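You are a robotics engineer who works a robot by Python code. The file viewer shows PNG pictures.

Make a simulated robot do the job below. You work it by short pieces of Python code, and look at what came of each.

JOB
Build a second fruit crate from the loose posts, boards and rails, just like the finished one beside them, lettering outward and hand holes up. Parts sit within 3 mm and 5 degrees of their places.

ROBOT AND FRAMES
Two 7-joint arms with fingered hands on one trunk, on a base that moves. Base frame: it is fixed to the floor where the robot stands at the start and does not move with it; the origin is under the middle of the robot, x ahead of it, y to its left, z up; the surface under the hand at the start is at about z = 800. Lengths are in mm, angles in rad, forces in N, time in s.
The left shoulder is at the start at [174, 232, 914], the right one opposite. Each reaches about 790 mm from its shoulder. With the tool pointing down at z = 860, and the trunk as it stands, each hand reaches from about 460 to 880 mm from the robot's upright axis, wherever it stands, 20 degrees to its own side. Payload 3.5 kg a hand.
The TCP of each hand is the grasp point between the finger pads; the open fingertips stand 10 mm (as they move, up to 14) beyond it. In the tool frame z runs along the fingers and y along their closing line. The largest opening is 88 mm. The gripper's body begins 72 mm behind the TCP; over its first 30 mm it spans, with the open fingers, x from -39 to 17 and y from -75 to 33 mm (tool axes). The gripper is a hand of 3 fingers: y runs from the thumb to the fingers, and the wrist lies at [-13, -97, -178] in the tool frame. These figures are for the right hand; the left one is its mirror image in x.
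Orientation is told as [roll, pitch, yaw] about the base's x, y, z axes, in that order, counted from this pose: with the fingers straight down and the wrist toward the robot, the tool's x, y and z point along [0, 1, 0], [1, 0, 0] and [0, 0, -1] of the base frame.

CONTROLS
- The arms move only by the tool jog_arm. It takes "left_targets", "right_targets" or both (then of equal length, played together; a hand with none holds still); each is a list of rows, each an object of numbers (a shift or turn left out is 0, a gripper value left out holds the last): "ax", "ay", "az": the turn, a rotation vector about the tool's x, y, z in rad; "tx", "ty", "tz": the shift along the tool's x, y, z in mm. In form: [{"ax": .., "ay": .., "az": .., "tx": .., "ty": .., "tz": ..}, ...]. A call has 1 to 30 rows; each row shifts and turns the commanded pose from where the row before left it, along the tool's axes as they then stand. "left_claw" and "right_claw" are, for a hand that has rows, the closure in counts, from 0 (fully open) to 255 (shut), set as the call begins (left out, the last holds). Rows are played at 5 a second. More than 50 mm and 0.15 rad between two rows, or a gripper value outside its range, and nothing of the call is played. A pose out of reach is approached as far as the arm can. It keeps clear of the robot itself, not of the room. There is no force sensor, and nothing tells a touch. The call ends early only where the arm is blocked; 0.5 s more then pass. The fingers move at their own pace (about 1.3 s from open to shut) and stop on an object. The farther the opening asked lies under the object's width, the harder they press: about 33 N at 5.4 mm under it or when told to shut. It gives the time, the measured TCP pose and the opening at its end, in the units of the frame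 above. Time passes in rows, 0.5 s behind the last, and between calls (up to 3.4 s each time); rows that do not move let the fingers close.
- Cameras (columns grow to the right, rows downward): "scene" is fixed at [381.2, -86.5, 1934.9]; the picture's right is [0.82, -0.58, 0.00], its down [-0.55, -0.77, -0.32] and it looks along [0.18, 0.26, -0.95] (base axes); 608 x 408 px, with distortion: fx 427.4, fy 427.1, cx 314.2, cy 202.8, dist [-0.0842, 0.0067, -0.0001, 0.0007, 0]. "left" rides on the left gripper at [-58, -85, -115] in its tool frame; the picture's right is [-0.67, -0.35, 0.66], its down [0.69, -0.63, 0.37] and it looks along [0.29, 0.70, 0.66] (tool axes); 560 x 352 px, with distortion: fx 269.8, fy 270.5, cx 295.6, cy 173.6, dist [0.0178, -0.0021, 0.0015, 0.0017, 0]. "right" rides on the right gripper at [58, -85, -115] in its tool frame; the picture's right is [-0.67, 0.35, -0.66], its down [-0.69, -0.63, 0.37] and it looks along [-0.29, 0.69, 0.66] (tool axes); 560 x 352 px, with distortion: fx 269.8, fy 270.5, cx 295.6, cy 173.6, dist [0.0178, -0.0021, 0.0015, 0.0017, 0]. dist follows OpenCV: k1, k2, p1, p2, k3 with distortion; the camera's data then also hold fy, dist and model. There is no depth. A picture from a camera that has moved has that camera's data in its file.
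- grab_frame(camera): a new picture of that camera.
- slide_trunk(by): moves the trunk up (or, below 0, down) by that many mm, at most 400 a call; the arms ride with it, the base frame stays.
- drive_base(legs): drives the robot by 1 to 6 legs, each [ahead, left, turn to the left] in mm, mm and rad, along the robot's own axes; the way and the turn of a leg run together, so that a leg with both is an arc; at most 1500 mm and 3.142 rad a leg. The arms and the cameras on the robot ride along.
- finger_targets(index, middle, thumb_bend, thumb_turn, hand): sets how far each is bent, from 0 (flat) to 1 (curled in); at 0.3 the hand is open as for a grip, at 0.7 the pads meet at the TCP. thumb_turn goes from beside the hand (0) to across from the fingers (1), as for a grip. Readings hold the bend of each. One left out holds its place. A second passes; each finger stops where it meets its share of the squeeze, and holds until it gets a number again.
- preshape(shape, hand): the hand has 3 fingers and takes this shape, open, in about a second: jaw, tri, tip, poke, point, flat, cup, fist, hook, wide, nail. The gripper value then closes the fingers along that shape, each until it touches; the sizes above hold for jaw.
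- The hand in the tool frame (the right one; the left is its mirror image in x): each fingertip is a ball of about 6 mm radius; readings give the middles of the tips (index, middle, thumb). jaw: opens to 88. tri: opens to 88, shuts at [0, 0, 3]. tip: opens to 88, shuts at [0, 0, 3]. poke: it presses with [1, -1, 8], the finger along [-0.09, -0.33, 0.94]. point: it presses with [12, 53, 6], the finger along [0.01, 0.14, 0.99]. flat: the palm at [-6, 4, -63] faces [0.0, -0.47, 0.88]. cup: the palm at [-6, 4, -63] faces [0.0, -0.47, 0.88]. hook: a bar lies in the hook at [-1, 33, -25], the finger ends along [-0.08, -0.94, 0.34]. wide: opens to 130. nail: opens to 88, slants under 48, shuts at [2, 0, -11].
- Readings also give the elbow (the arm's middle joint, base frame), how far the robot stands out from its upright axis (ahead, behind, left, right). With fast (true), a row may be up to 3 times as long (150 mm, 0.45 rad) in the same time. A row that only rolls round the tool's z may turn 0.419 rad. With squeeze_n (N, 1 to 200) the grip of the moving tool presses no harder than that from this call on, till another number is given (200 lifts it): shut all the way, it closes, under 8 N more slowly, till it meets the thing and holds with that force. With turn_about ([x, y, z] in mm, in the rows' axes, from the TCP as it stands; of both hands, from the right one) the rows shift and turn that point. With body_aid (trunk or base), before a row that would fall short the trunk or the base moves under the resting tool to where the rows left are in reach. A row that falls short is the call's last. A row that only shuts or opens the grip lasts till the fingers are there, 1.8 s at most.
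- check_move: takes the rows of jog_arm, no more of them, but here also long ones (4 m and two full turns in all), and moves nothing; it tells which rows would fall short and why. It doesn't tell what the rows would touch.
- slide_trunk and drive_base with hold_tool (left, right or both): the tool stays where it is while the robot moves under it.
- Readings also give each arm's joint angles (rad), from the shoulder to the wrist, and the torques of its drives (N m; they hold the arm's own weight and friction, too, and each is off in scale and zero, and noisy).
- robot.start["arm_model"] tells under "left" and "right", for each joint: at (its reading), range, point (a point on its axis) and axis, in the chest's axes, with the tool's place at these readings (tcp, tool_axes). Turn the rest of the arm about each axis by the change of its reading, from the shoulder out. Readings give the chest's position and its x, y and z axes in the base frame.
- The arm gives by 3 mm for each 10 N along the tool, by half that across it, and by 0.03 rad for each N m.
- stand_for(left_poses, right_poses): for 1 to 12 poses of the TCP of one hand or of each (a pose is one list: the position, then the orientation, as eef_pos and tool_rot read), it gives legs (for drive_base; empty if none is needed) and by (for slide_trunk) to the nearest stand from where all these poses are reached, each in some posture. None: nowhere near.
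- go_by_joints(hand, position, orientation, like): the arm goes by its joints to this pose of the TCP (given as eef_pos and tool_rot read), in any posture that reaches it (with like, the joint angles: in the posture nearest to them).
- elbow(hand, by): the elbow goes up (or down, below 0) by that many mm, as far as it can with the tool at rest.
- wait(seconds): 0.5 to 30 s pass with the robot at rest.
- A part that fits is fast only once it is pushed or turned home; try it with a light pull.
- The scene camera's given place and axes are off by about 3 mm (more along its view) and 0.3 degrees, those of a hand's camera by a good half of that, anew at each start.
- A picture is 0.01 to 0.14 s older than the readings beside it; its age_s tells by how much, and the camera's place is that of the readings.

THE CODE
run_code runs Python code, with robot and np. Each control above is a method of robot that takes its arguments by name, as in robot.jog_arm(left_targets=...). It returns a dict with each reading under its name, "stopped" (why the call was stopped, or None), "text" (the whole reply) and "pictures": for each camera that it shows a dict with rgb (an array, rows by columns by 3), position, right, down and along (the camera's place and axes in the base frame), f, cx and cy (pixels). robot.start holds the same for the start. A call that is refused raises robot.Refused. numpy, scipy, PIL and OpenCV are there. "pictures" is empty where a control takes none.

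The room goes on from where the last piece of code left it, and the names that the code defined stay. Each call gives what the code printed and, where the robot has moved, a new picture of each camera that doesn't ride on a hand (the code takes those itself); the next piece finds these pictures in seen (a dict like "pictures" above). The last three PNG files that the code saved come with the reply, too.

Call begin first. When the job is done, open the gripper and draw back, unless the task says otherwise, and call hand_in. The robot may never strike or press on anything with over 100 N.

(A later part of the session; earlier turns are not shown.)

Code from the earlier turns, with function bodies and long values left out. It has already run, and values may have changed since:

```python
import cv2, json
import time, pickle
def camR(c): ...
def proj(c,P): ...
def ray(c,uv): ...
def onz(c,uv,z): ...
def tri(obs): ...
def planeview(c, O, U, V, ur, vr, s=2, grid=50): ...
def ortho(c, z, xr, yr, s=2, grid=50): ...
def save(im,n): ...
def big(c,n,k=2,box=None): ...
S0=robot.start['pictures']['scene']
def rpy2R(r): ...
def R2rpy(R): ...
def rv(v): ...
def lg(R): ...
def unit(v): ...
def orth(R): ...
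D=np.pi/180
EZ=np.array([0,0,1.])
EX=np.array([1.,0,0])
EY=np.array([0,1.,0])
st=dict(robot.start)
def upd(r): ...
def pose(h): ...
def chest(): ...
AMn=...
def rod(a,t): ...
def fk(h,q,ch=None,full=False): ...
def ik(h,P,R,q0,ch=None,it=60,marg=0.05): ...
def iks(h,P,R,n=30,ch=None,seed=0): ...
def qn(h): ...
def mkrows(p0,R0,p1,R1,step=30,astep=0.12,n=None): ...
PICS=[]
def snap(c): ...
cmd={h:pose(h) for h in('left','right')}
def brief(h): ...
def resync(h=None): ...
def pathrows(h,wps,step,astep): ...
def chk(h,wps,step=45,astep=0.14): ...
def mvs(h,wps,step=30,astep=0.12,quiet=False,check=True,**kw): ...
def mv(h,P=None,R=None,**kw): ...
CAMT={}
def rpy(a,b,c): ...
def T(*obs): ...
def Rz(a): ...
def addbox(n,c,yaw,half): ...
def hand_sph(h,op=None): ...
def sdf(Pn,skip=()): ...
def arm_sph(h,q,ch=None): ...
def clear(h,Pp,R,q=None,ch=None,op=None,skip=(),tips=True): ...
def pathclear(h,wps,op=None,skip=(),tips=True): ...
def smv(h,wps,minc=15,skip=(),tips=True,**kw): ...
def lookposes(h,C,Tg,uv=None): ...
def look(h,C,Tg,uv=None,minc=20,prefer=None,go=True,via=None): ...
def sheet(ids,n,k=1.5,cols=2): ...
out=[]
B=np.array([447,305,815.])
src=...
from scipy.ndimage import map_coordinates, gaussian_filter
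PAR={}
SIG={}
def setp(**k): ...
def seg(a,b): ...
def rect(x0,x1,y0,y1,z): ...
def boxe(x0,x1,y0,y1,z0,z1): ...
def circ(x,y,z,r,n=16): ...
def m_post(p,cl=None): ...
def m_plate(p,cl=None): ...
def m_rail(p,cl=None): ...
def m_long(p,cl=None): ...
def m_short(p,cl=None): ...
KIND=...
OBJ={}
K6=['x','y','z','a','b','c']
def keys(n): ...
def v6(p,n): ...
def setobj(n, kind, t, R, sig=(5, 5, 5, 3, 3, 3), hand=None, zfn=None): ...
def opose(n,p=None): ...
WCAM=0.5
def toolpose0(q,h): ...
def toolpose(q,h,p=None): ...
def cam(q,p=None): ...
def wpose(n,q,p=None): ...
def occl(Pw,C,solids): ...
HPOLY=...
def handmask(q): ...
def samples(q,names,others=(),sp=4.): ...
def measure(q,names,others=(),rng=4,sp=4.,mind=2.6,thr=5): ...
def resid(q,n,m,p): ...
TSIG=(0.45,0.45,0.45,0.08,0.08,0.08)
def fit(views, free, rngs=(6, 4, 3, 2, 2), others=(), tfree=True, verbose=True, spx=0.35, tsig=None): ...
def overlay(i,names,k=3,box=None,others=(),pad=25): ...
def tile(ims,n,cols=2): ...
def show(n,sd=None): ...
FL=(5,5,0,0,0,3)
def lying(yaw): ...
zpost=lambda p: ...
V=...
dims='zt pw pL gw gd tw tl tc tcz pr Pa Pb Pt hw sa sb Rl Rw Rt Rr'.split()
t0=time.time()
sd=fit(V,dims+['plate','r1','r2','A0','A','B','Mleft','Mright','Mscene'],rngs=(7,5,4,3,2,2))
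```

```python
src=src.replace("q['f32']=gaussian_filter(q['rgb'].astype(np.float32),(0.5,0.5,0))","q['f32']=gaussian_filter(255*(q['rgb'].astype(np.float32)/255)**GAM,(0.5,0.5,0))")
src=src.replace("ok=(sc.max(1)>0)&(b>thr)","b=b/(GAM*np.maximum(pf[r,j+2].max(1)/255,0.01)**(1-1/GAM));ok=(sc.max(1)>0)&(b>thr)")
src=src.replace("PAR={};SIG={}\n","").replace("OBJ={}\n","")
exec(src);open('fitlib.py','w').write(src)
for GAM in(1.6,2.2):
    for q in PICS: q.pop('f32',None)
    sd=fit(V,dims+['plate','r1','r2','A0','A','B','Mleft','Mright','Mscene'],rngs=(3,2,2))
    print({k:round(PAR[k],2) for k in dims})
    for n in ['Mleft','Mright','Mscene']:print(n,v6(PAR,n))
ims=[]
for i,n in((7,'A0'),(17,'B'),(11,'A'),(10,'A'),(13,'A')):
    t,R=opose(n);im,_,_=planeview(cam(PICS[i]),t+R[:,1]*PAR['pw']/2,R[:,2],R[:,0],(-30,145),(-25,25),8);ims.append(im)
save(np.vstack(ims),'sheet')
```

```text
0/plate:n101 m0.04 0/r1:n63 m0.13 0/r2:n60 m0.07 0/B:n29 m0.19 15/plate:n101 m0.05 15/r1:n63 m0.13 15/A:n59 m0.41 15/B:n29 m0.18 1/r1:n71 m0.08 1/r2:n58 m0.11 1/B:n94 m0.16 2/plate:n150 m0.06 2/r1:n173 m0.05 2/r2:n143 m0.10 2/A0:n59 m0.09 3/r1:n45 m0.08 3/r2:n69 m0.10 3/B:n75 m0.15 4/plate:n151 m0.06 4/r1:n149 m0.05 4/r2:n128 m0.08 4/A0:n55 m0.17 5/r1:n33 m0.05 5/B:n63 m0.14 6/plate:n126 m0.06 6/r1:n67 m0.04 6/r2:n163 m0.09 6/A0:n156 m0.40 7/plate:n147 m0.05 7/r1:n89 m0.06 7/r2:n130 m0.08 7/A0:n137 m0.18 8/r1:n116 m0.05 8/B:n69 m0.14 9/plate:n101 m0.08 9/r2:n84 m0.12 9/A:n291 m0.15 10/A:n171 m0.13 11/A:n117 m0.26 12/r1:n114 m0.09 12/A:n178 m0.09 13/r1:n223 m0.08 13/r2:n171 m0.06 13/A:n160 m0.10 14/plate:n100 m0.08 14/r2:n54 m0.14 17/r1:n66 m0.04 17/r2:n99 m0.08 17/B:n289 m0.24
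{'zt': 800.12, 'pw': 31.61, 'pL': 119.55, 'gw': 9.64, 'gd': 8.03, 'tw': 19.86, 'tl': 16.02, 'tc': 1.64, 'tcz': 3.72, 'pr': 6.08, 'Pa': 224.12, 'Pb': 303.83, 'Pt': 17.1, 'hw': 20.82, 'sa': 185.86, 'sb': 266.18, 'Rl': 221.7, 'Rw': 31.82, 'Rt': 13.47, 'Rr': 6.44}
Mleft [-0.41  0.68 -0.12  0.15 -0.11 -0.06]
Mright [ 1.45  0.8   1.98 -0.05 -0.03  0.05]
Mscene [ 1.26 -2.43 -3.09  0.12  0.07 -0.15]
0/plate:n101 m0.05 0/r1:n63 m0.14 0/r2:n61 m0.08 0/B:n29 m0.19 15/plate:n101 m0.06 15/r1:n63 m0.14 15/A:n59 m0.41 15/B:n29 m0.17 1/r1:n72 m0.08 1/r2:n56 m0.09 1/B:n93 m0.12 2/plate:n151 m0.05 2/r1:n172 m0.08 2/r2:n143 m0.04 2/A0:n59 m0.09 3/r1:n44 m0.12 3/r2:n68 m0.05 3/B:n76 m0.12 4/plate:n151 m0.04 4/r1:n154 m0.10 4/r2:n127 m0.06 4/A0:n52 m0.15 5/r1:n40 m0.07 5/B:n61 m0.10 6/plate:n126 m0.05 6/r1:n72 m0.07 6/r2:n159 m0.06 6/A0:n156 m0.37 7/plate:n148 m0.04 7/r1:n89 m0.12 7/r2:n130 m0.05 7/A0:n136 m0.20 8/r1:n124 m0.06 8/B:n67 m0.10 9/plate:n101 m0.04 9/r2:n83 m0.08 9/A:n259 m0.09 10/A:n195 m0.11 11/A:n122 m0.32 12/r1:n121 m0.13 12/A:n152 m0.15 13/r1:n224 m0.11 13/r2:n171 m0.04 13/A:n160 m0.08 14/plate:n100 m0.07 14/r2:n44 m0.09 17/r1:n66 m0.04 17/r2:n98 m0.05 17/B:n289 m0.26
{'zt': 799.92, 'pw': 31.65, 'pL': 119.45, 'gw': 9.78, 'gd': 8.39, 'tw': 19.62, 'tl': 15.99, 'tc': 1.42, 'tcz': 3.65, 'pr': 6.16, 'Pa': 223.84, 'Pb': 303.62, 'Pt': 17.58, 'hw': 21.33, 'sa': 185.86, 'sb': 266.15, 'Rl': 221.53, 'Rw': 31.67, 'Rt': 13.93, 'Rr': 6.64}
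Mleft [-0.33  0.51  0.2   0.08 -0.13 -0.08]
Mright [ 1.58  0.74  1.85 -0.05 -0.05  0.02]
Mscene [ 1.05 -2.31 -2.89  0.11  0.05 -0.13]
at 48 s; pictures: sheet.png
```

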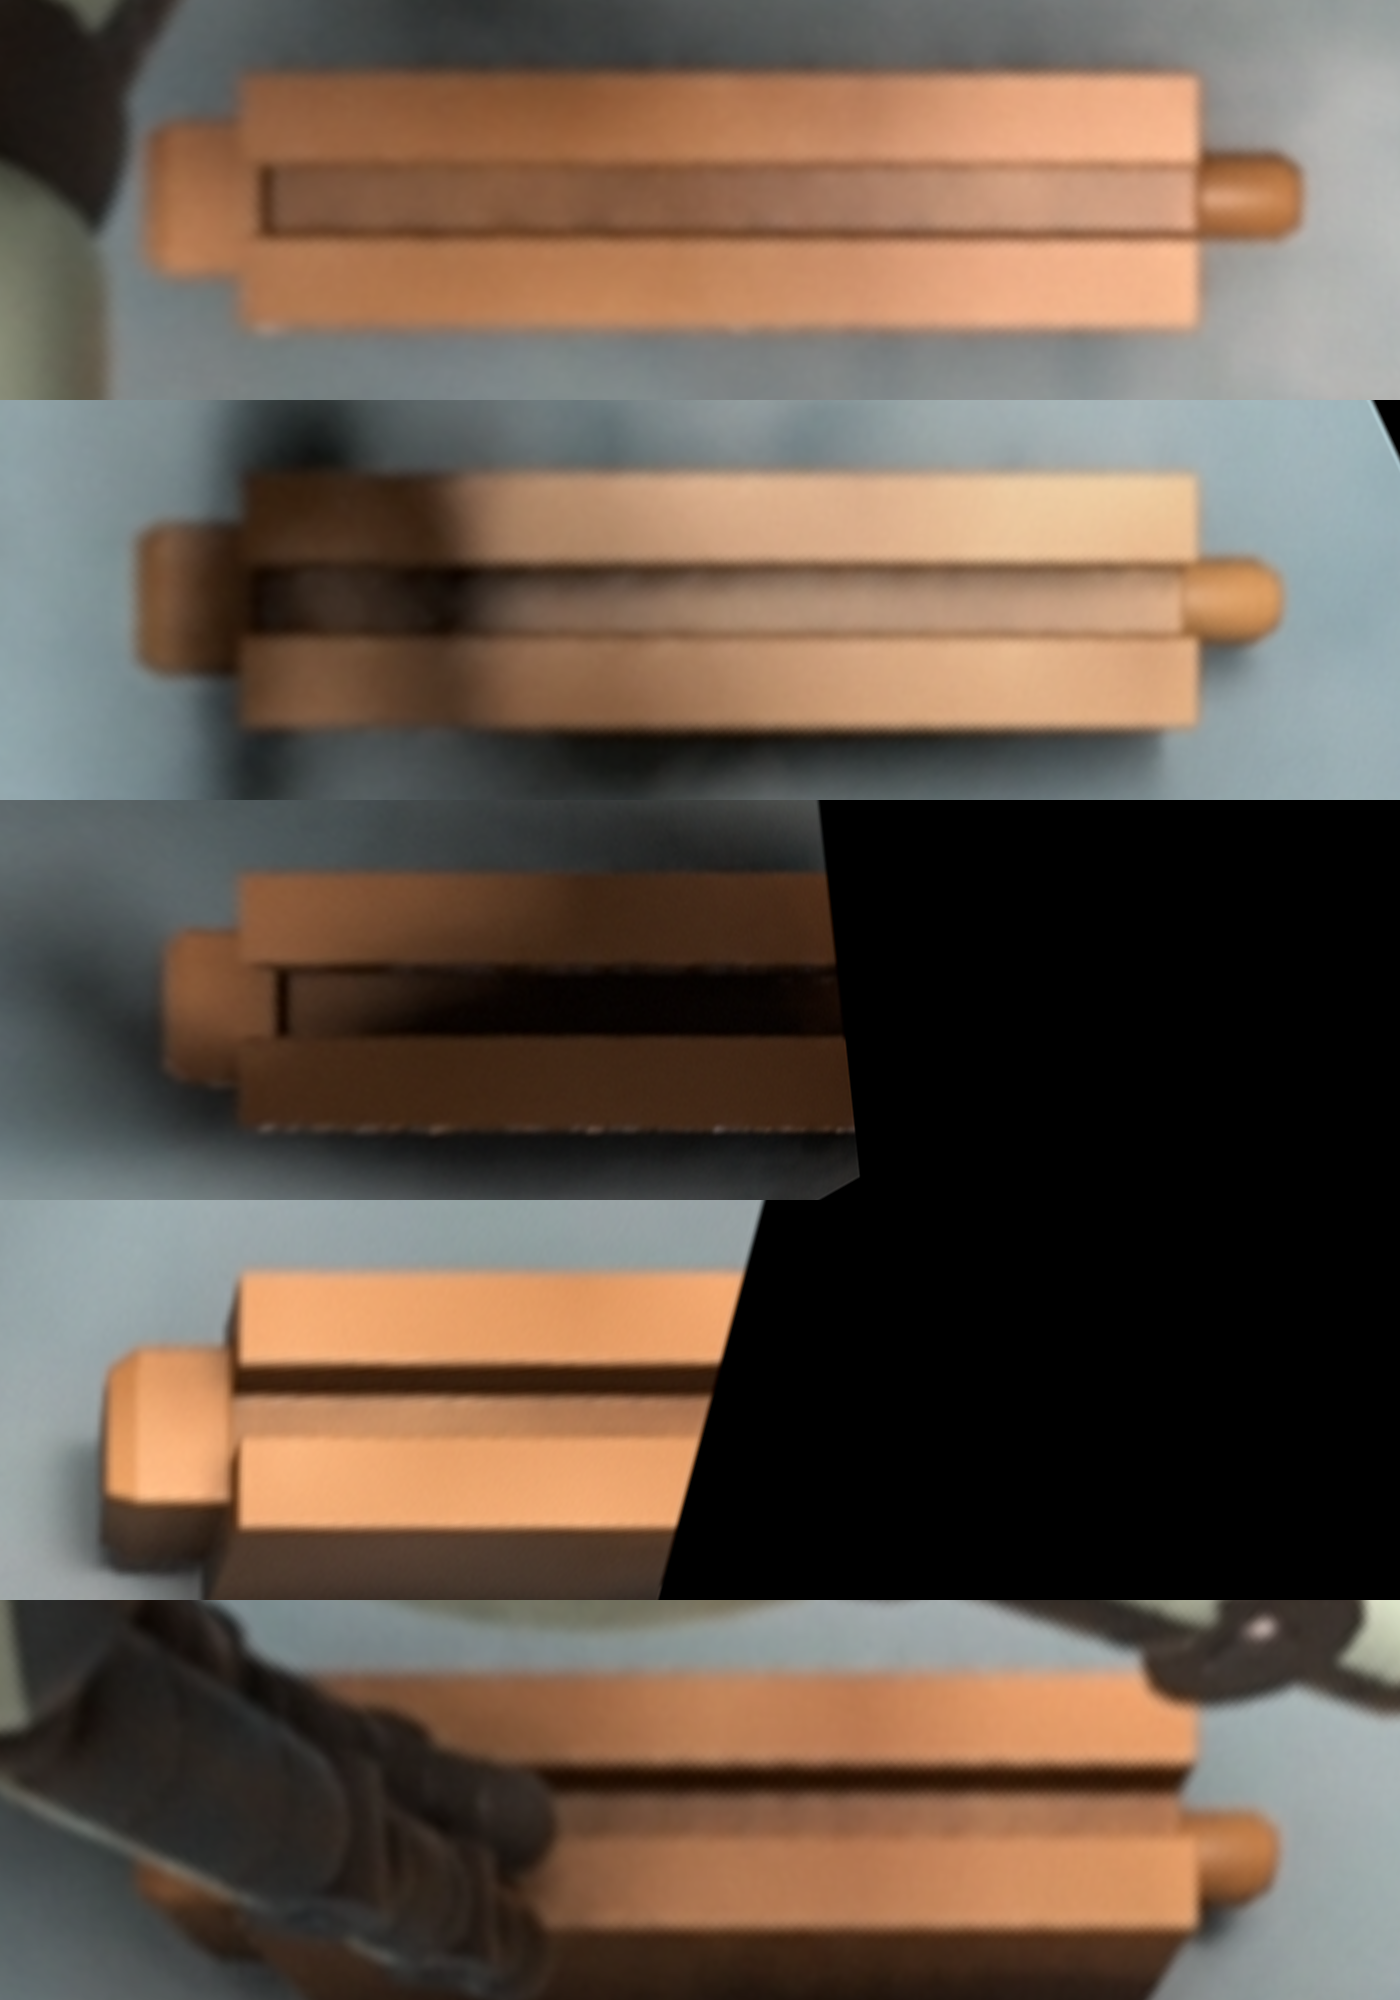

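```python
GAM=1.9
for q in PICS: q.pop('f32',None)
sd=fit(V,dims+['plate','r1','r2','A0','A','B','Mleft','Mright','Mscene'],rngs=(2,2),verbose=False)
print({k:round(PAR[k],2) for k in dims})
setp(Bt=(8,1),Lh=(119,3),Sh=(119,3),Ll=(248,3),Sl=(168,3),pl=14)
BS=(5,5,3,2,0.3,2)
for n,k,c in(('b1','long',(444.5,486)),('b2','long',(506,494.5)),('b3','short',(567.5,503.5)),('b4','short',(629,512.5))):
    setobj(n,k,[c[0],c[1],811],Rz(7.8*D),(5,5,3,0.3,2,2))
bs=['b1','b2','b3','b4']
VB=[(i,bs) for i in(15,1,3,5,8,16,17,18)]
sd=fit(VB,bs+['Bt','Lh','Sh','Ll','Sl'],rngs=(8,6,4,3,2,2))
print({k:(round(PAR[k],2),round(float(sd[k]),2)) for k in ['Bt','Lh','Sh','Ll','Sl']})
for n in bs:show(n,sd)
sd=fit([(15,['C','D']),(0,['C','D']),(2,['D']),(4,['D'])],['C','D'],rngs=(3,2,2),others=bs);show('C',sd);show('D',sd)
tile([overlay(16,bs,3,'auto'),overlay(18,bs,1.7),overlay(3,bs,4,'auto'),overlay(15,bs+['C'],6,'auto',pad=10)],'sheet')
big(PICS[16],'p16',8,(380,0,520,120));big(PICS[14],'p14',4,(0,0,340,352))
```

```text
{'zt': 800.01, 'pw': 31.64, 'pL': 119.51, 'gw': 9.71, 'gd': 8.22, 'tw': 19.75, 'tl': 16.02, 'tc': 1.53, 'tcz': 3.71, 'pr': 6.13, 'Pa': 223.96, 'Pb': 303.7, 'Pt': 17.35, 'hw': 21.09, 'sa': 185.85, 'sb': 266.16, 'Rl': 221.59, 'Rw': 31.74, 'Rt': 13.7, 'Rr': 6.56}
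15/b1:n23 m0.03 15/b2:n56 m0.18 15/b3:n25 m0.19 15/b4:n20 m0.49 1/b1:n45 m0.17 1/b2:n67 m0.10 1/b3:n39 m0.13 1/b4:n18 m0.28 3/b1:n50 m0.16 3/b2:n42 m0.10 3/b3:n19 m0.13 3/b4:n13 m0.12 5/b1:n78 m0.07 5/b2:n38 m0.12 8/b1:n92 m0.12 8/b2:n64 m0.19 16/b1:n162 m0.19 16/b2:n63 m0.14 16/b3:n15 m0.14 16/b4:n6 m0.32 17/b1:n61 m0.34 17/b2:n94 m0.20 18/b1:n126 m0.16 18/b2:n42 m0.15 18/b3:n2 m0.13
{'Bt': (7.12, 0.05), 'Lh': (128.01, 0.37), 'Sh': (121.91, 0.64), 'Ll': (245.04, 0.43), 'Sl': (166.37, 0.49)}
b1 t [444.55 485.34 802.53] x [0.99, 0.139, -0.007] z [0.007, -0.0, 1.0] yaw 7.98 d [ 0.05 -0.66 -8.47  0.02  0.41  0.18] sd [0.19 0.34 0.56 0.08 0.07 0.05]
b2 t [507.15 495.6  801.33] x [0.99, 0.141, 0.006] z [-0.005, -0.004, 1.0] yaw 8.12 d [ 1.15  1.1  -9.67  0.21 -0.31  0.32] sd [0.24 0.34 0.56 0.08 0.1  0.07]
b3 t [568.18 504.67 806.9 ] x [0.99, 0.141, 0.005] z [-0.004, -0.004, 1.0] yaw 8.10 d [ 0.68  1.17 -4.1   0.2  -0.23  0.3 ] sd [0.42 0.49 0.78 0.17 0.23 0.16]
b4 t [628.73 517.21 802.93] x [0.99, 0.138, -0.027] z [0.028, -0.007, 1.0] yaw 7.95 d [-0.27  4.71 -8.07  0.41  1.59  0.14] sd [0.53 0.64 0.8  0.19 0.31 0.24]
15/C:n35 m0.08 15/D:n47 m0.09 0/C:n35 m0.07 0/D:n47 m0.10 2/D:n22 m0.44 4/D:n22 m0.13
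C t [677.87 523.94 815.83] x [-0.168, 0.986, 0.0] z [0.986, 0.168, 0.0] yaw 99.68 d [-5.13 -6.06  0.    0.    0.    0.68] sd [0.64 0.31 0.   0.   0.   0.25]
D t [953.91  76.03 815.83] x [0.986, 0.169, 0.0] z [0.169, -0.986, 0.0] yaw 9.71 d [-3.09 -0.97  0.    0.    0.    1.71] sd [0.26 0.32 0.   0.   0.   0.22]
at 48 s; pictures: sheet.png, p16.png, p14.png
```

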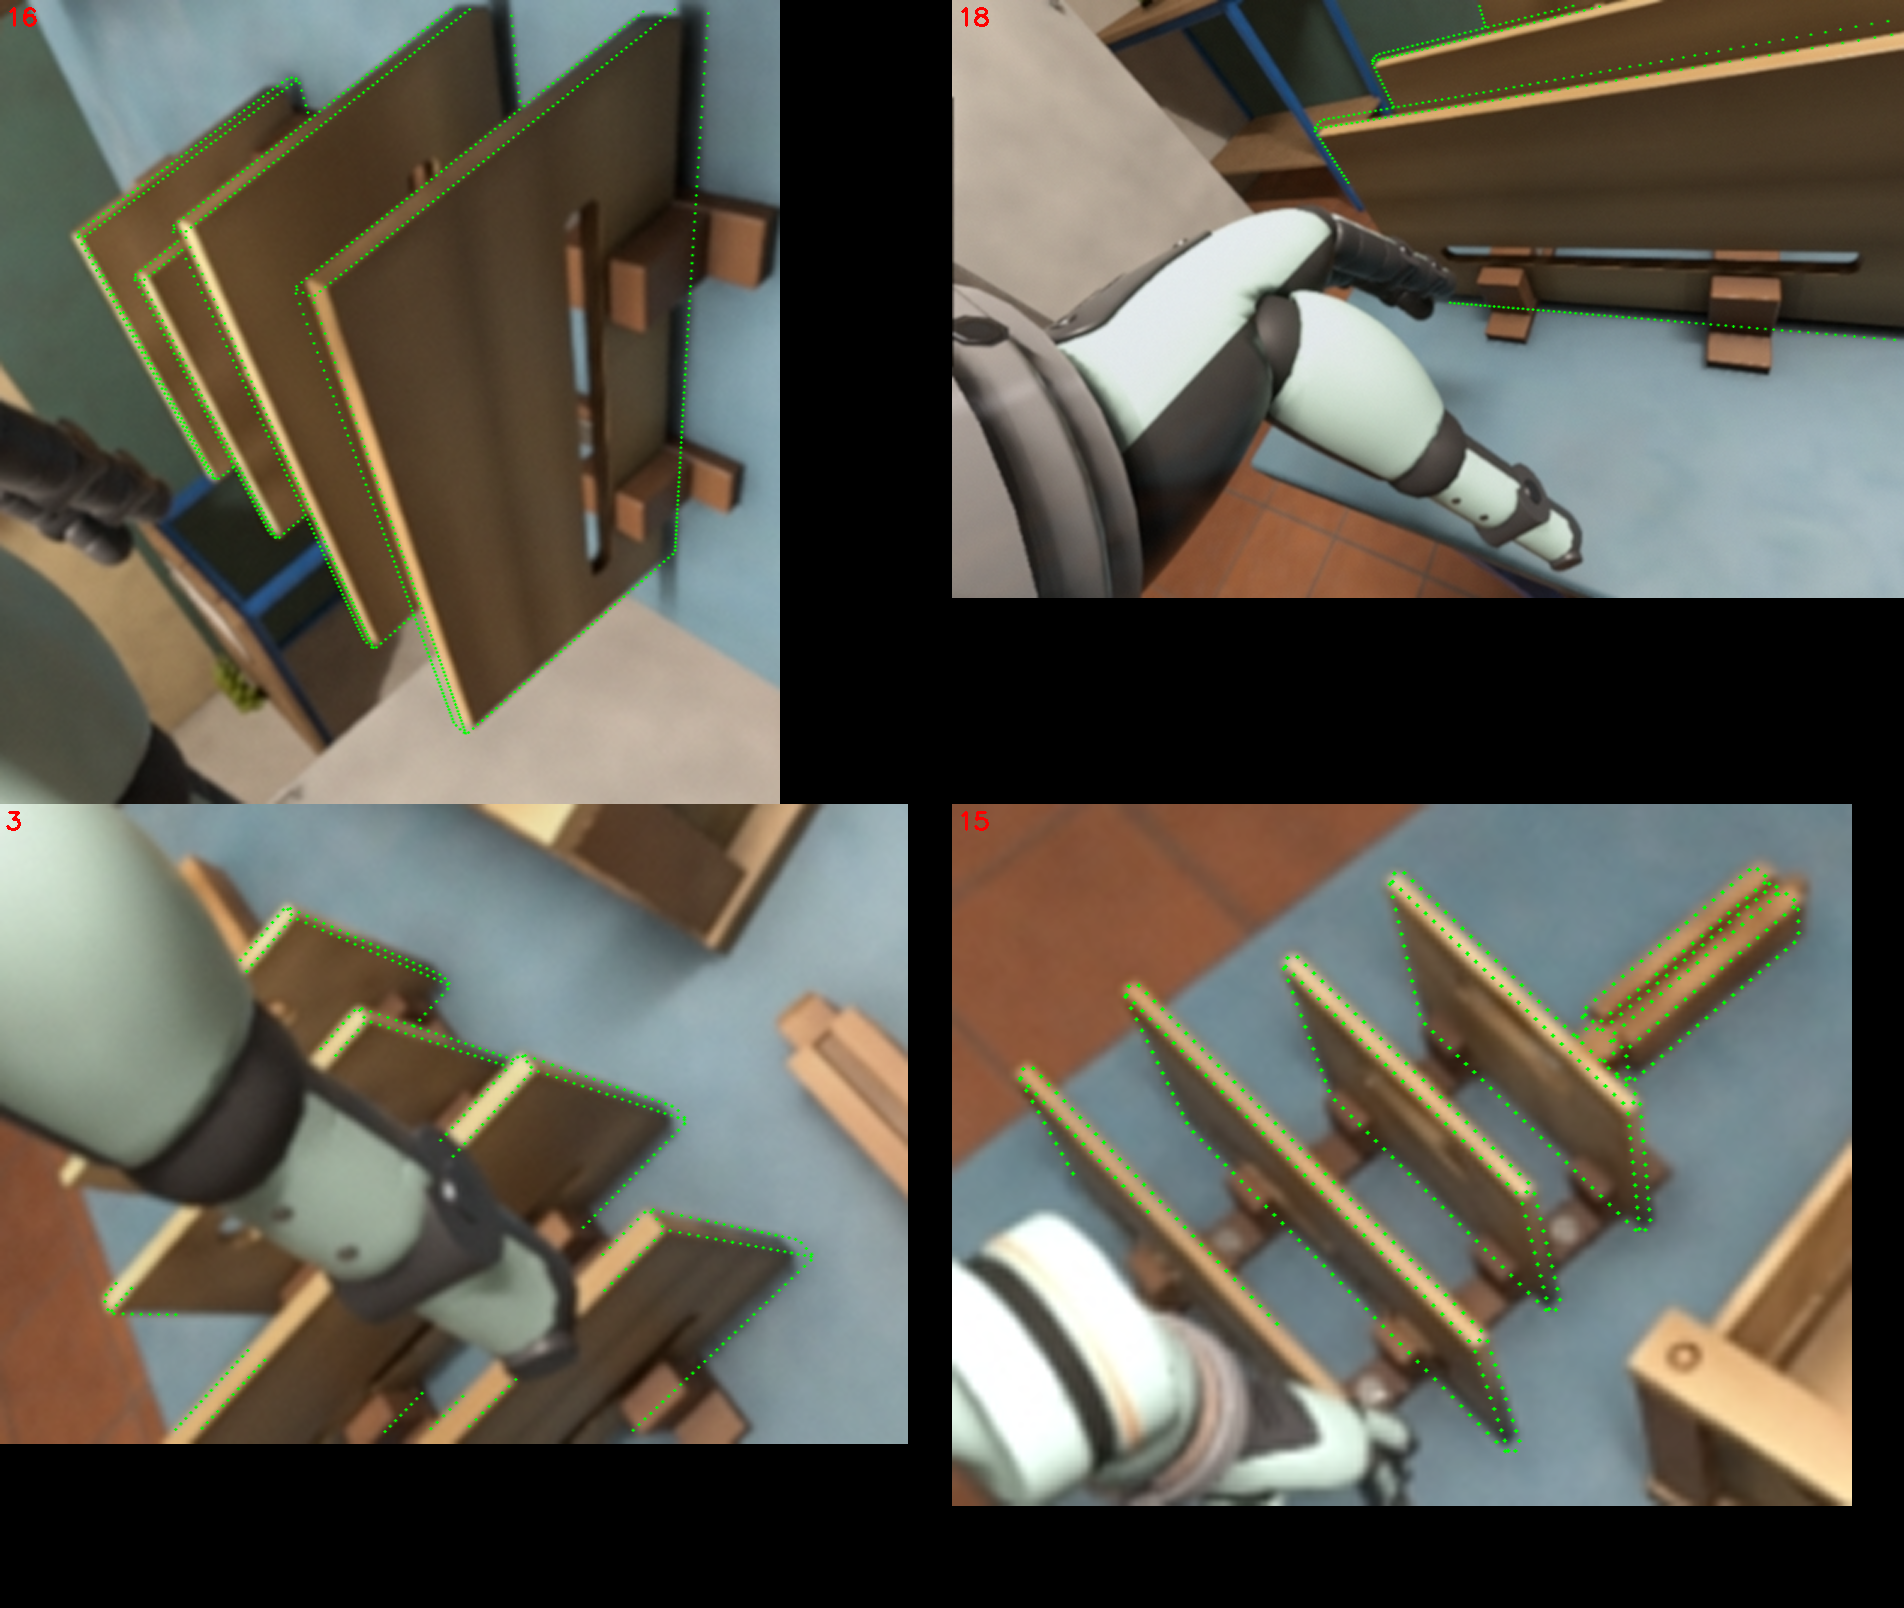

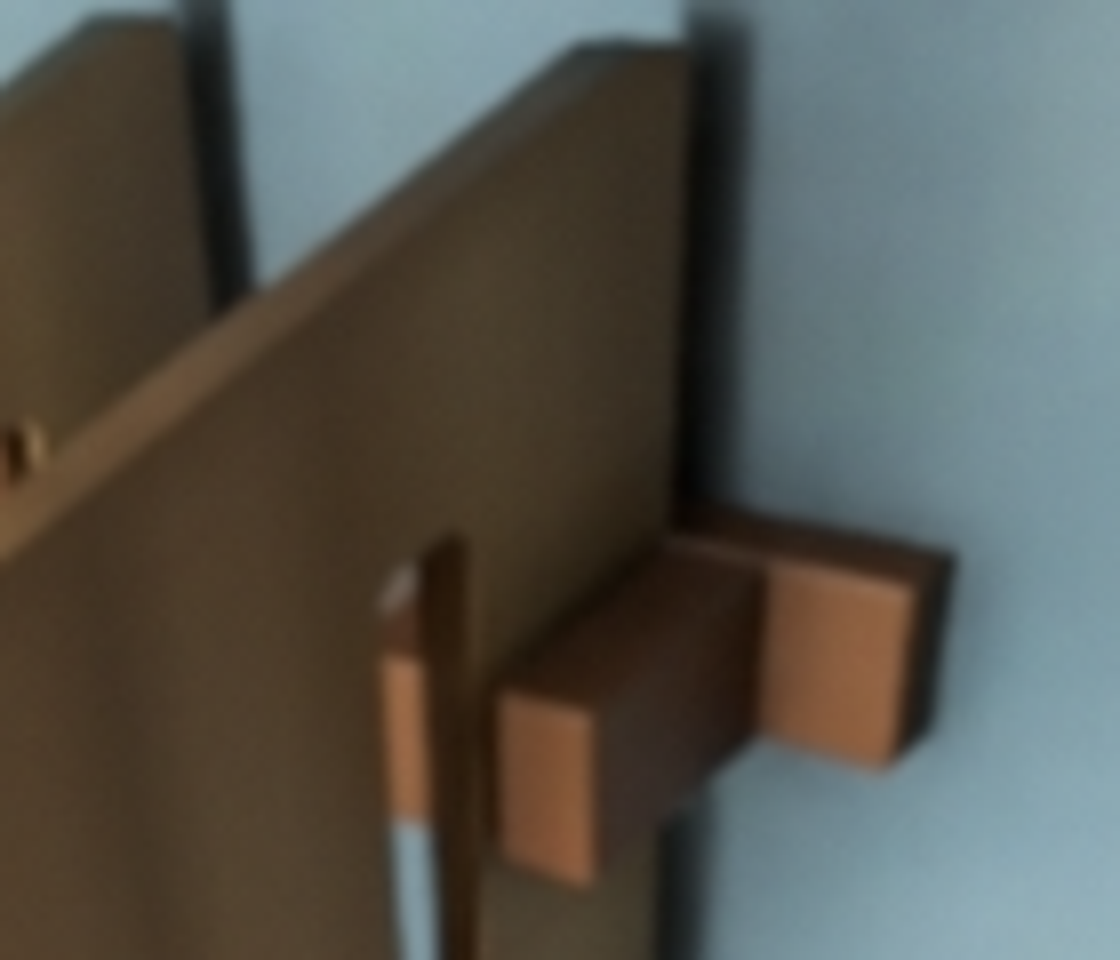

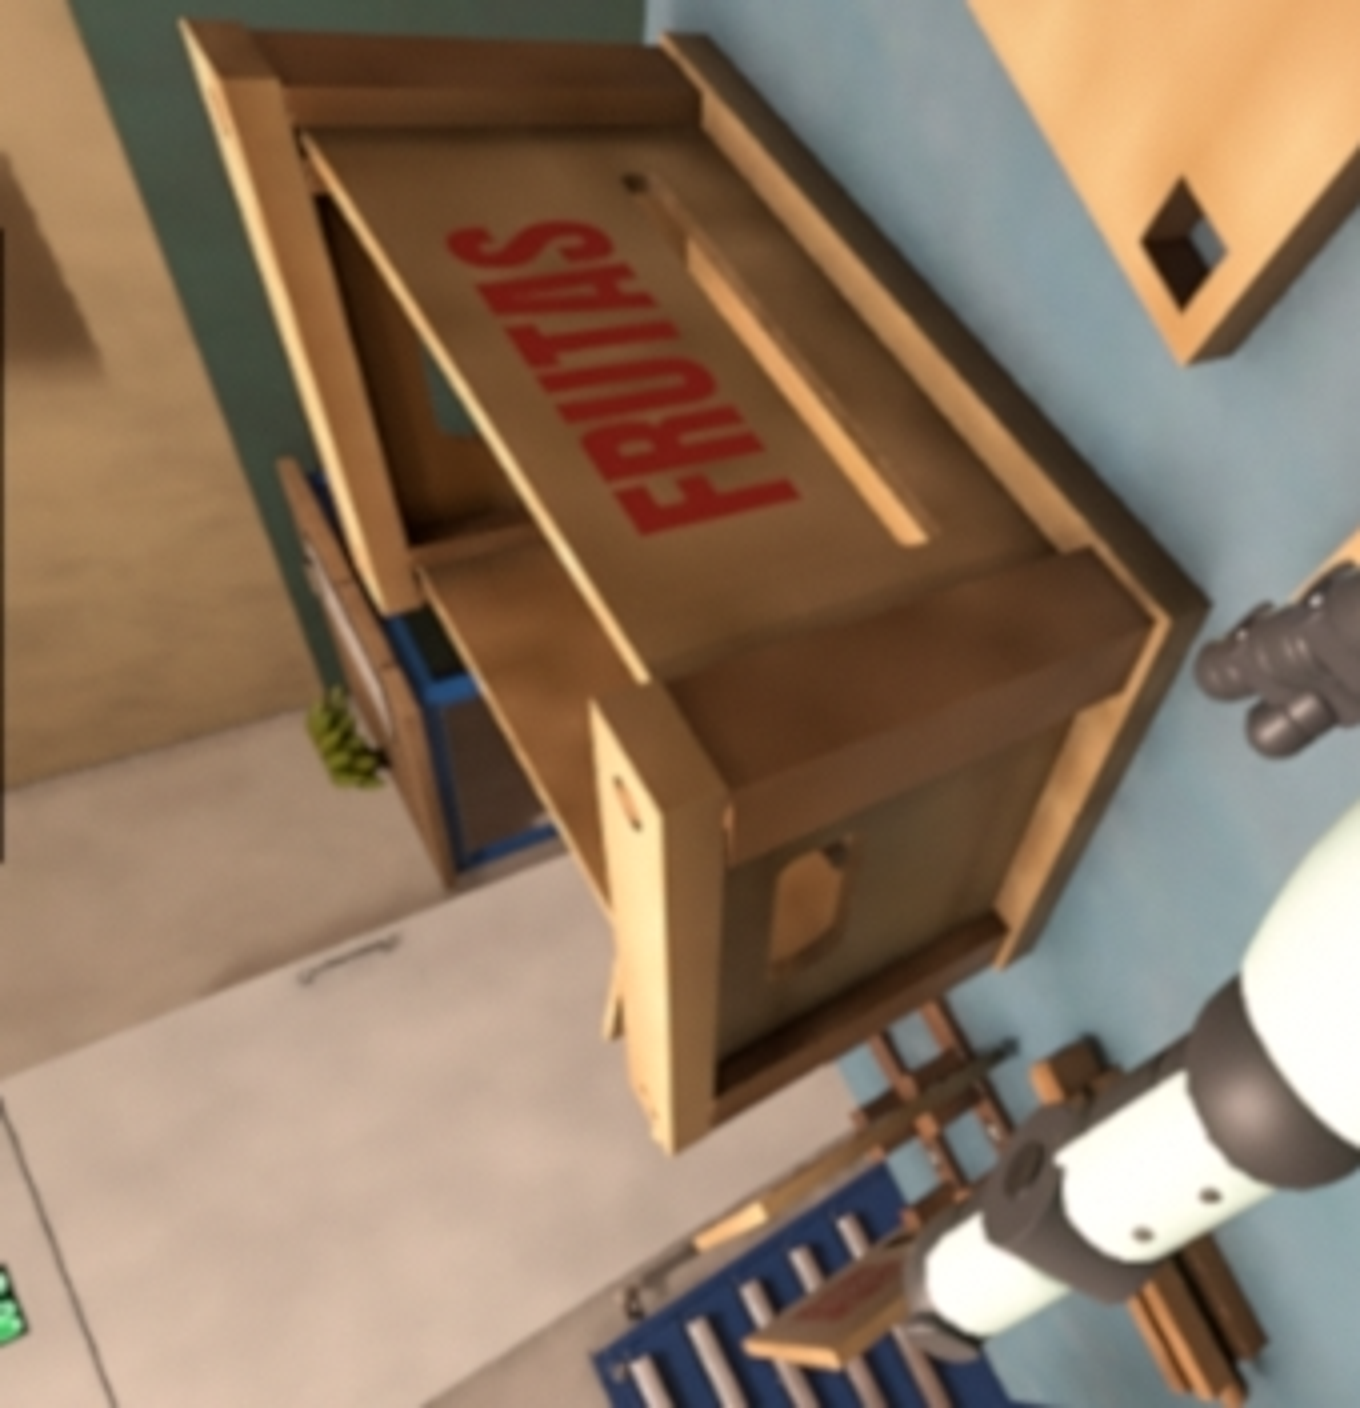

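```python
TH=8.15*D;TN=np.array([np.cos(TH),np.sin(TH),0]);TM=np.array([-np.sin(TH),np.cos(TH),0])
addbox('table',TN*684+TM*59+EZ*770,8.15,[310,547,31])
print(st['left_elbow'],st['stands out'])
smv('left',[([330,480,1050],None)])
print(st['left_elbow'])
a=look('left',[330,480,1000],[130,0,800],uv=(400,150))
print(st['left_elbow'],st['stands out'])
if a: big(a,'left',3)
```

```text
[-25.7, 470.1, 890.5] [623.0, 234.0, 564.0, 466.0]
left pos [ 329.5  481.1 1050.4] rpy [-22.7  -1.3  51.1] dev [-0.5  1.1  0.4] [ 0.1  -0.01 -0.01] open 87.8 q [-0.53  1.24  1.48  2.32  2.08 -2.01  1.94] stop None
[-13.0, 525.3, 1030.6]
no look pose left [ 330.  480. 1000.] 28
[-13.0, 525.3, 1030.6] [623.0, 234.0, 593.0, 465.0]
at 50 s; pictures: scene
```

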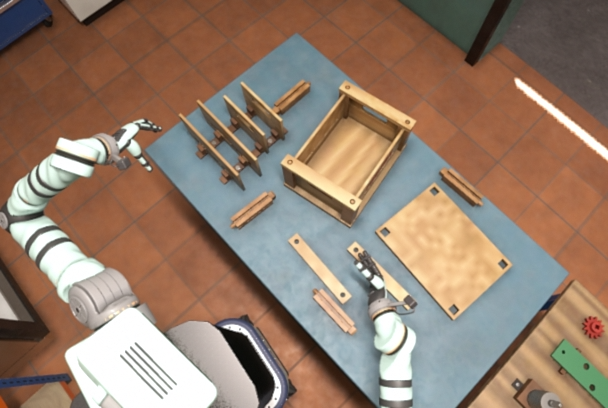

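```python
def jm(h,q):
    rg=AMn[h]['rg'];return np.minimum(q-rg[:,0],rg[:,1]-q).min()
def gbj(h,Pp,R,like=None):
    kw={} if like is None else dict(like=[float(x) for x in like])
    r=upd(robot.go_by_joints(hand=h,position=[float(x) for x in Pp],orientation=[float(x) for x in R2rpy(R)],**kw))
    cmd[h]=(np.array(Pp,float),R)
    if r['stopped']: print('STOP',r['stopped']);resync(h)
    brief(h);return r
def bestq(h,Pp,R,n=12,ch=None,qref=None,wq=0.03):
    out=[]
    for q in iks(h,Pp,R,n,ch):
        c=clear(h,Pp,R,q,ch,tips=False)[0];ca=(sdf(arm_sph(h,q,ch)[:,:3])[0]-55).min()
        out.append((min(jm(h,q),0.5)+min(ca,80)/200-wq*np.abs(q-(qn(h) if qref is None else qref)).sum(),q,ca))
    out.sort(key=lambda t:-t[0]);return out[0] if out else None
smv('left',[([330,480,1130],None)])
c=[]
for p,R in list(lookposes('left',np.array([330,480,1150.]),[130,0,800],(400,150)))[::2]:
    b=bestq('left',p,R,8)
    if b: c.append((b[0],p,R,b[1]))
c.sort(key=lambda t:-t[0])
for x in c[:4]:print(round(x[0],2),x[1],np.degrees(R2rpy(x[2])),x[3])
gbj('left',*c[0][1:]);upd(robot.wait(seconds=1))
a=snap('left');big(a,'left',3);print(a['id'],st['stands out'])
```

```text
left pos [ 329.1  481.3 1130.6] rpy [-22.7  -1.1  51.1] dev [-0.9  1.3  0.6] [-0.04  0.1  -0.01] open 87.8 q [-0.67  1.43  1.75  2.13  2.3  -2.15  2.01] stop None
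0.57 [ 341.02  345.34 1074.21] [   1.76  -21.19 -112.18] [-0.26  1.88  0.71  1.67 -0.99  2.19  0.84]
0.56 [ 331.75  336.53 1091.58] [  19.22  -18.81 -129.44] [-0.14  1.81  0.72  1.73 -1.02  2.24  0.59]
0.55 [ 316.82  331.92 1106.44] [  34.84  -11.88 -144.85] [-0.03  1.71  0.75  1.78 -1.08  2.32  0.34]
0.46 [ 298.01  332.06 1117.  ] [  47.85   -1.5  -157.63] [ 0.08  1.6   0.79  1.84 -1.18  2.44  0.07]
left pos [ 342.1  344.6 1073.7] rpy [   1.7  -21.3 -112.1] dev [ 1.1 -0.7 -0.5] [-0.05  0.07  0.1 ] open 87.8 q [-0.27  1.85  0.74  1.69 -1.    2.2   0.86] stop None
19 [623.0, 234.0, 592.0, 465.0]
at 56 s; pictures: scene, left.png
```

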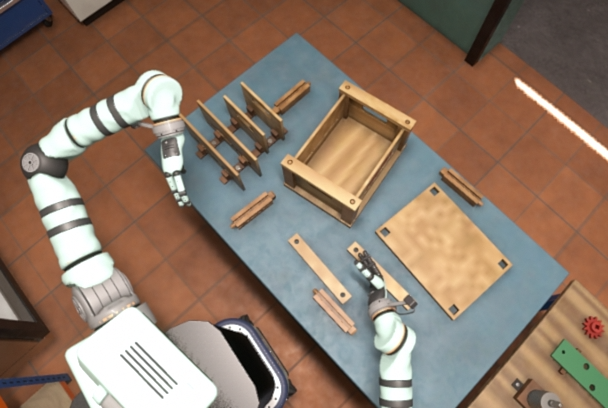

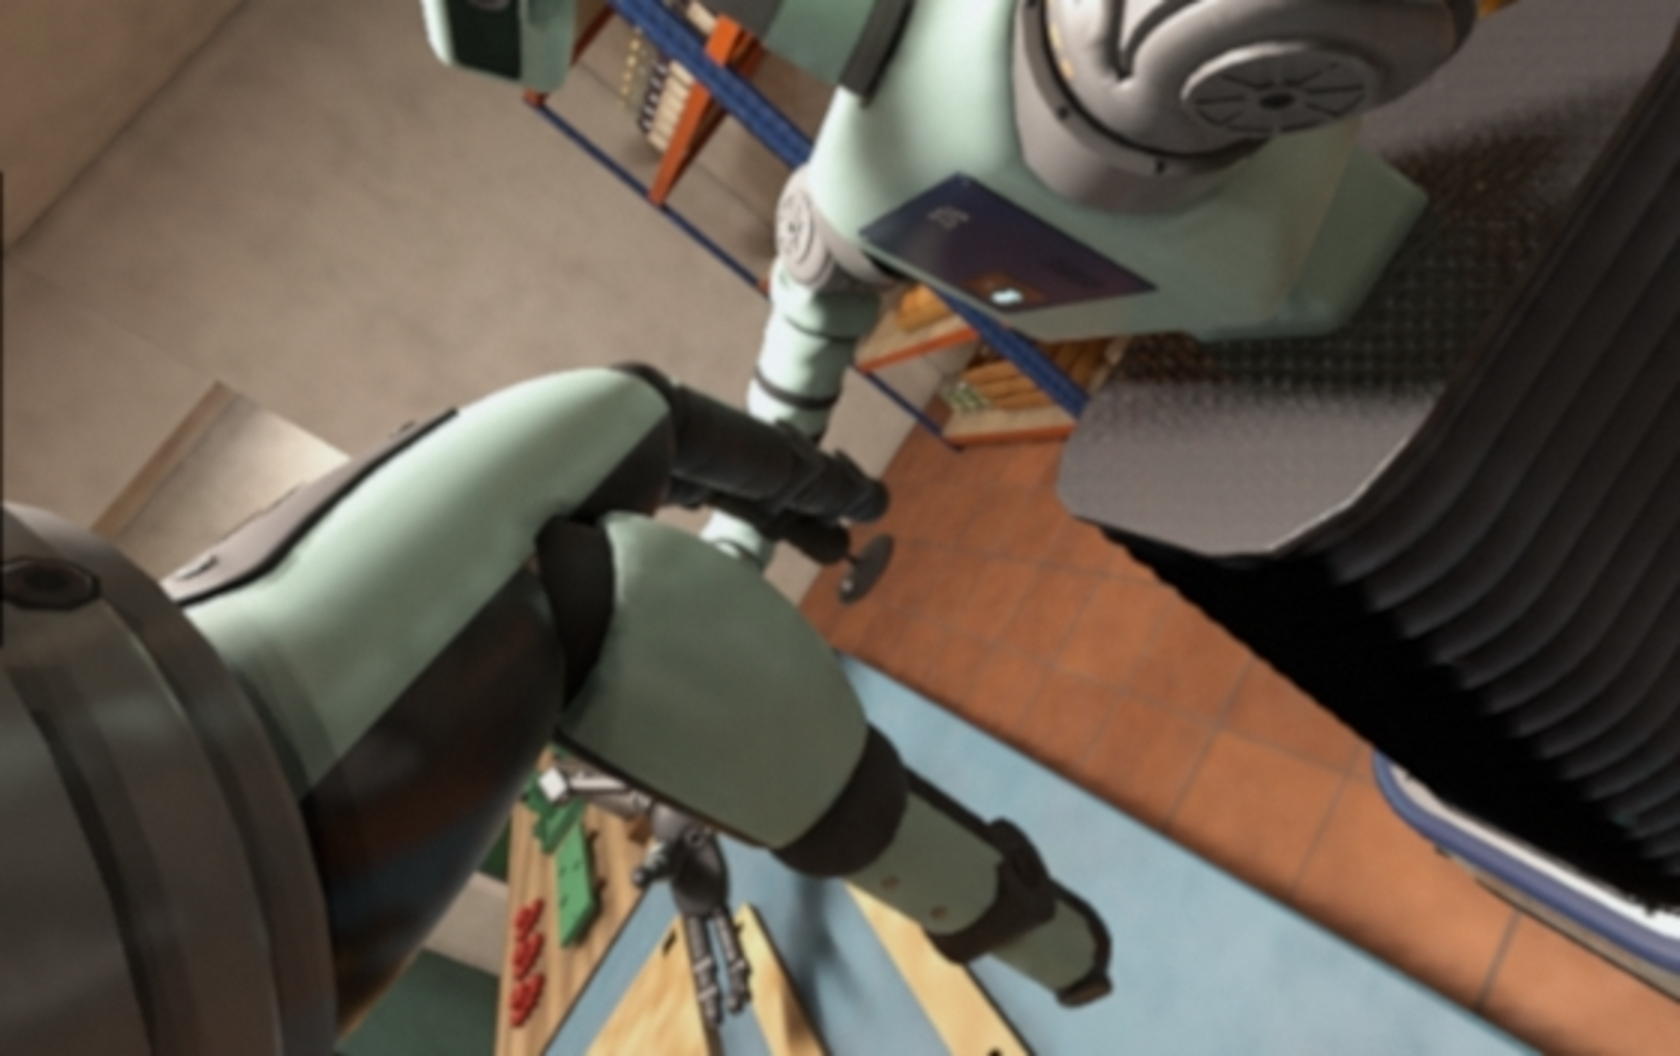

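```python
s=snap('scene');big(s,'scene',4,(120,280,320,408))
print(T((s['id'],208,321.5,1),(19,1340,503,3)),T((s['id'],217,328,1),(19,1275,550,3)))
for z in(650,700,750,800):print(z,onz(PICS[19],(1275/3,550/3),z),onz(PICS[19],(1075/3,515/3),z))
# chest in the robot's frame against trunk height
CH={0:(np.array([111.3,0,915.6]),27.84),120:(np.array([46.8,0,1058.8]),15.0)}
def chest_at(n,m,head,tr):
    f=tr/120;p=CH[0][0]*(1-f)+CH[120][0]*f;a=CH[0][1]*(1-f)+CH[120][1]*f
    Rb=Rz(TH+head*D);return TN*n+TM*m+Rb@p,Rb@rv([0,a*D,0])
pt,pR=opose('plate')
HOLE={k:pt+pR@np.array([sx*PAR['sa']/2,sy*PAR['sb']/2,0]) for k,sx,sy in(('NR',-1,-1),('FR',1,-1),('FL',1,1),('NL',-1,1))}
PYAW={'NR':0,'FR':90,'FL':180,'NL':270}
print(HOLE,{k:(round(v@TN),round(v@TM)) for k,v in HOLE.items()})
def post_grasp(opt,th,zg=80):
    # tool pose in the post frame
    y=-EX if opt==1 else EX;z=-EY*np.cos(th*D)-EZ*np.sin(th*D)
    return np.array([0,0,zg]),np.c_[np.cross(y,z),y,z]
for n in 'ABCD':t,R=opose(n);c=t+R[:,2]*80;print(n,round(c@TN),round(c@TM))
```

```text
(array([170.37, 126.49, 797.34]), [[-7.5, 2.3], [-7.3, 9.8]]) (array([191.18,  96.26, 787.33]), [[-2.8, 1.1], [-2.4, 3.6]])
650 [128.65 -47.77 650.  ] [ 149.16 -337.08  650.  ]
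700 [148.71   5.07 700.  ] [ 167.16 -255.27  700.  ]
750 [168.76  57.91 750.  ] [ 185.16 -173.46  750.  ]
800 [188.81 110.75 800.  ] [203.16 -91.65 800.  ]
{'NR': array([ 723.19, -223.17,  817.36]), 'FR': array([ 908.68, -211.77,  817.36]), 'FL': array([892.35,  53.89, 817.36]), 'NL': array([706.85,  42.48, 817.36])} {'NR': (684, -323), 'FR': (869, -338), 'FL': (891, -73), 'NL': (706, -58)}
A 460 -90
B 466 237
C 825 425
D 957 -140
at 56 s; pictures: scene.png
```

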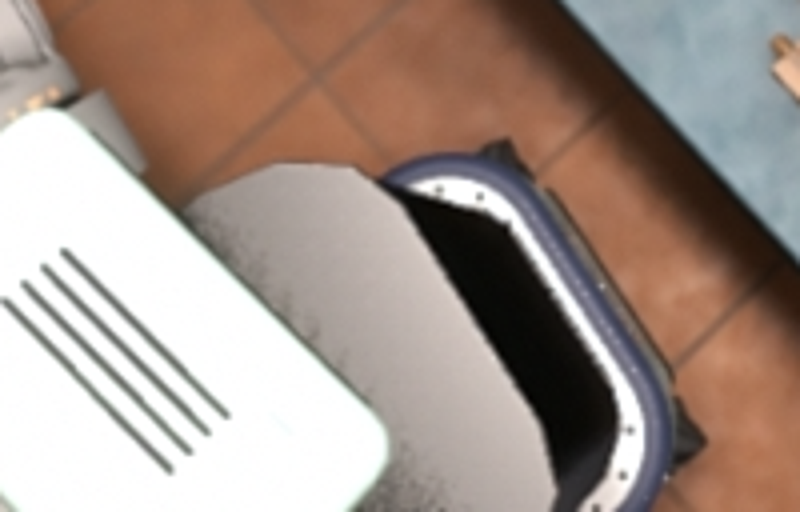

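```python
def reach(h,Pp,R,ch,n=8,op=45):
    best=None
    for q in iks(h,Pp,R,n,ch):
        ca=(sdf(arm_sph(h,q,ch)[:,:3])[0]-55).min()
        sc=min(jm(h,q),q[3]-0.35)
        if ca>15 and(best is None or sc>best[0]):best=(sc,q)
    return best
t0=time.time()
def placepose(k,opt,th,zg=80,dz=0):
    Rp=pR@Rz(PYAW[k]*D);g,G=post_grasp(opt,th,zg);return HOLE[k]+Rp@g+EZ*dz,Rp@G
for k in HOLE:
  for h in('right','left'):
    for opt in(1,2):
      row=[]
      for th in(0,35,60):
        Pp,R=placepose(k,opt,th,dz=15);best=(-1,None)
        for dm in((50,250) if h=='right' else(-50,-250)):
            m=max(-330,HOLE[k]@TM+dm);b=reach(h,Pp,R,chest_at(140,m,0,120),5)
            if b and b[0]>best[0]:best=(b[0],m)
        row.append('%d: %.2f@%s cl%d'%(th,best[0],None if best[1] is None else int(best[1]),clear(h,Pp,R,op=32)[0]))
      print(k,h,opt,row)
print(time.time()-t0)
```

```text
NR right 1 ['0: -1.00@None cl31', '35: 0.05@-73 cl78', '60: 0.28@-73 cl80']
NR right 2 ['0: -1.00@None cl31', '35: 0.43@-273 cl82', '60: 0.51@-273 cl83']
NR left 1 ['0: 0.36@-330 cl14', '35: 0.52@-330 cl82', '60: 0.22@-330 cl83']
NR left 2 ['0: 0.17@-330 cl43', '35: 0.35@-330 cl78', '60: 0.20@-330 cl80']
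FR right 1 ['0: 0.05@-288 cl31', '35: 0.21@-288 cl78', '60: 0.42@-88 cl80']
FR right 2 ['0: -1.00@None cl18', '35: 1.02@-88 cl54', '60: 0.59@-88 cl75']
FR left 1 ['0: 1.00@-330 cl14', '35: 0.55@-330 cl82', '60: 0.05@-330 cl83']
FR left 2 ['0: -1.00@None cl17', '35: 0.18@-330 cl56', '60: -1.00@None cl80']
FL right 1 ['0: 0.26@-23 cl31', '35: 0.54@-23 cl70', '60: 0.60@-23 cl72']
FL right 2 ['0: -1.00@None cl0', '35: -1.00@None cl77', '60: -1.00@None cl77']
FL left 1 ['0: 0.31@-323 cl14', '35: 0.13@-323 cl73', '60: 0.11@-323 cl74']
FL left 2 ['0: -1.00@None cl26', '35: -1.00@None cl78', '60: -1.00@None cl77']
NL right 1 ['0: -1.00@None cl31', '35: -1.00@None cl41', '60: 0.23@-8 cl37']
NL right 2 ['0: -1.00@None cl-11', '35: -1.00@None cl13', '60: 0.34@191 cl16']
NL left 1 ['0: -1.00@None cl14', '35: -1.00@None cl40', '60: 0.13@-308 cl36']
NL left 2 ['0: -1.00@None cl-11', '35: -1.00@None cl5', '60: 0.21@-108 cl28']
23.355756998062134
at 56 s; pictures: none, as the robot has not moved
```

```python
ims=[]
for i in(4,6,11,19):
    im,_,_=planeview(cam(PICS[i]),[0,0,800],-TM,TN,(100,1200),(-100,1100),0.7)
    for n in range(0,1100,100): r=int((1100-n)*.7);cv2.line(im,(0,r),(20,r),(255,255,0),1);cv2.putText(im,str(n),(22,r+4),0,0.45,(255,255,0),1)
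    for m in range(200,1200,100): r=int((m-100)*.7);cv2.line(im,(r,0),(r,20),(255,255,0),1);cv2.putText(im,str(-m),(r-14,34),0,0.45,(255,255,0),1)
    ims.append(im)
tile(ims,'sheet')
```

```text
at 56 s; pictures: sheet.png
```

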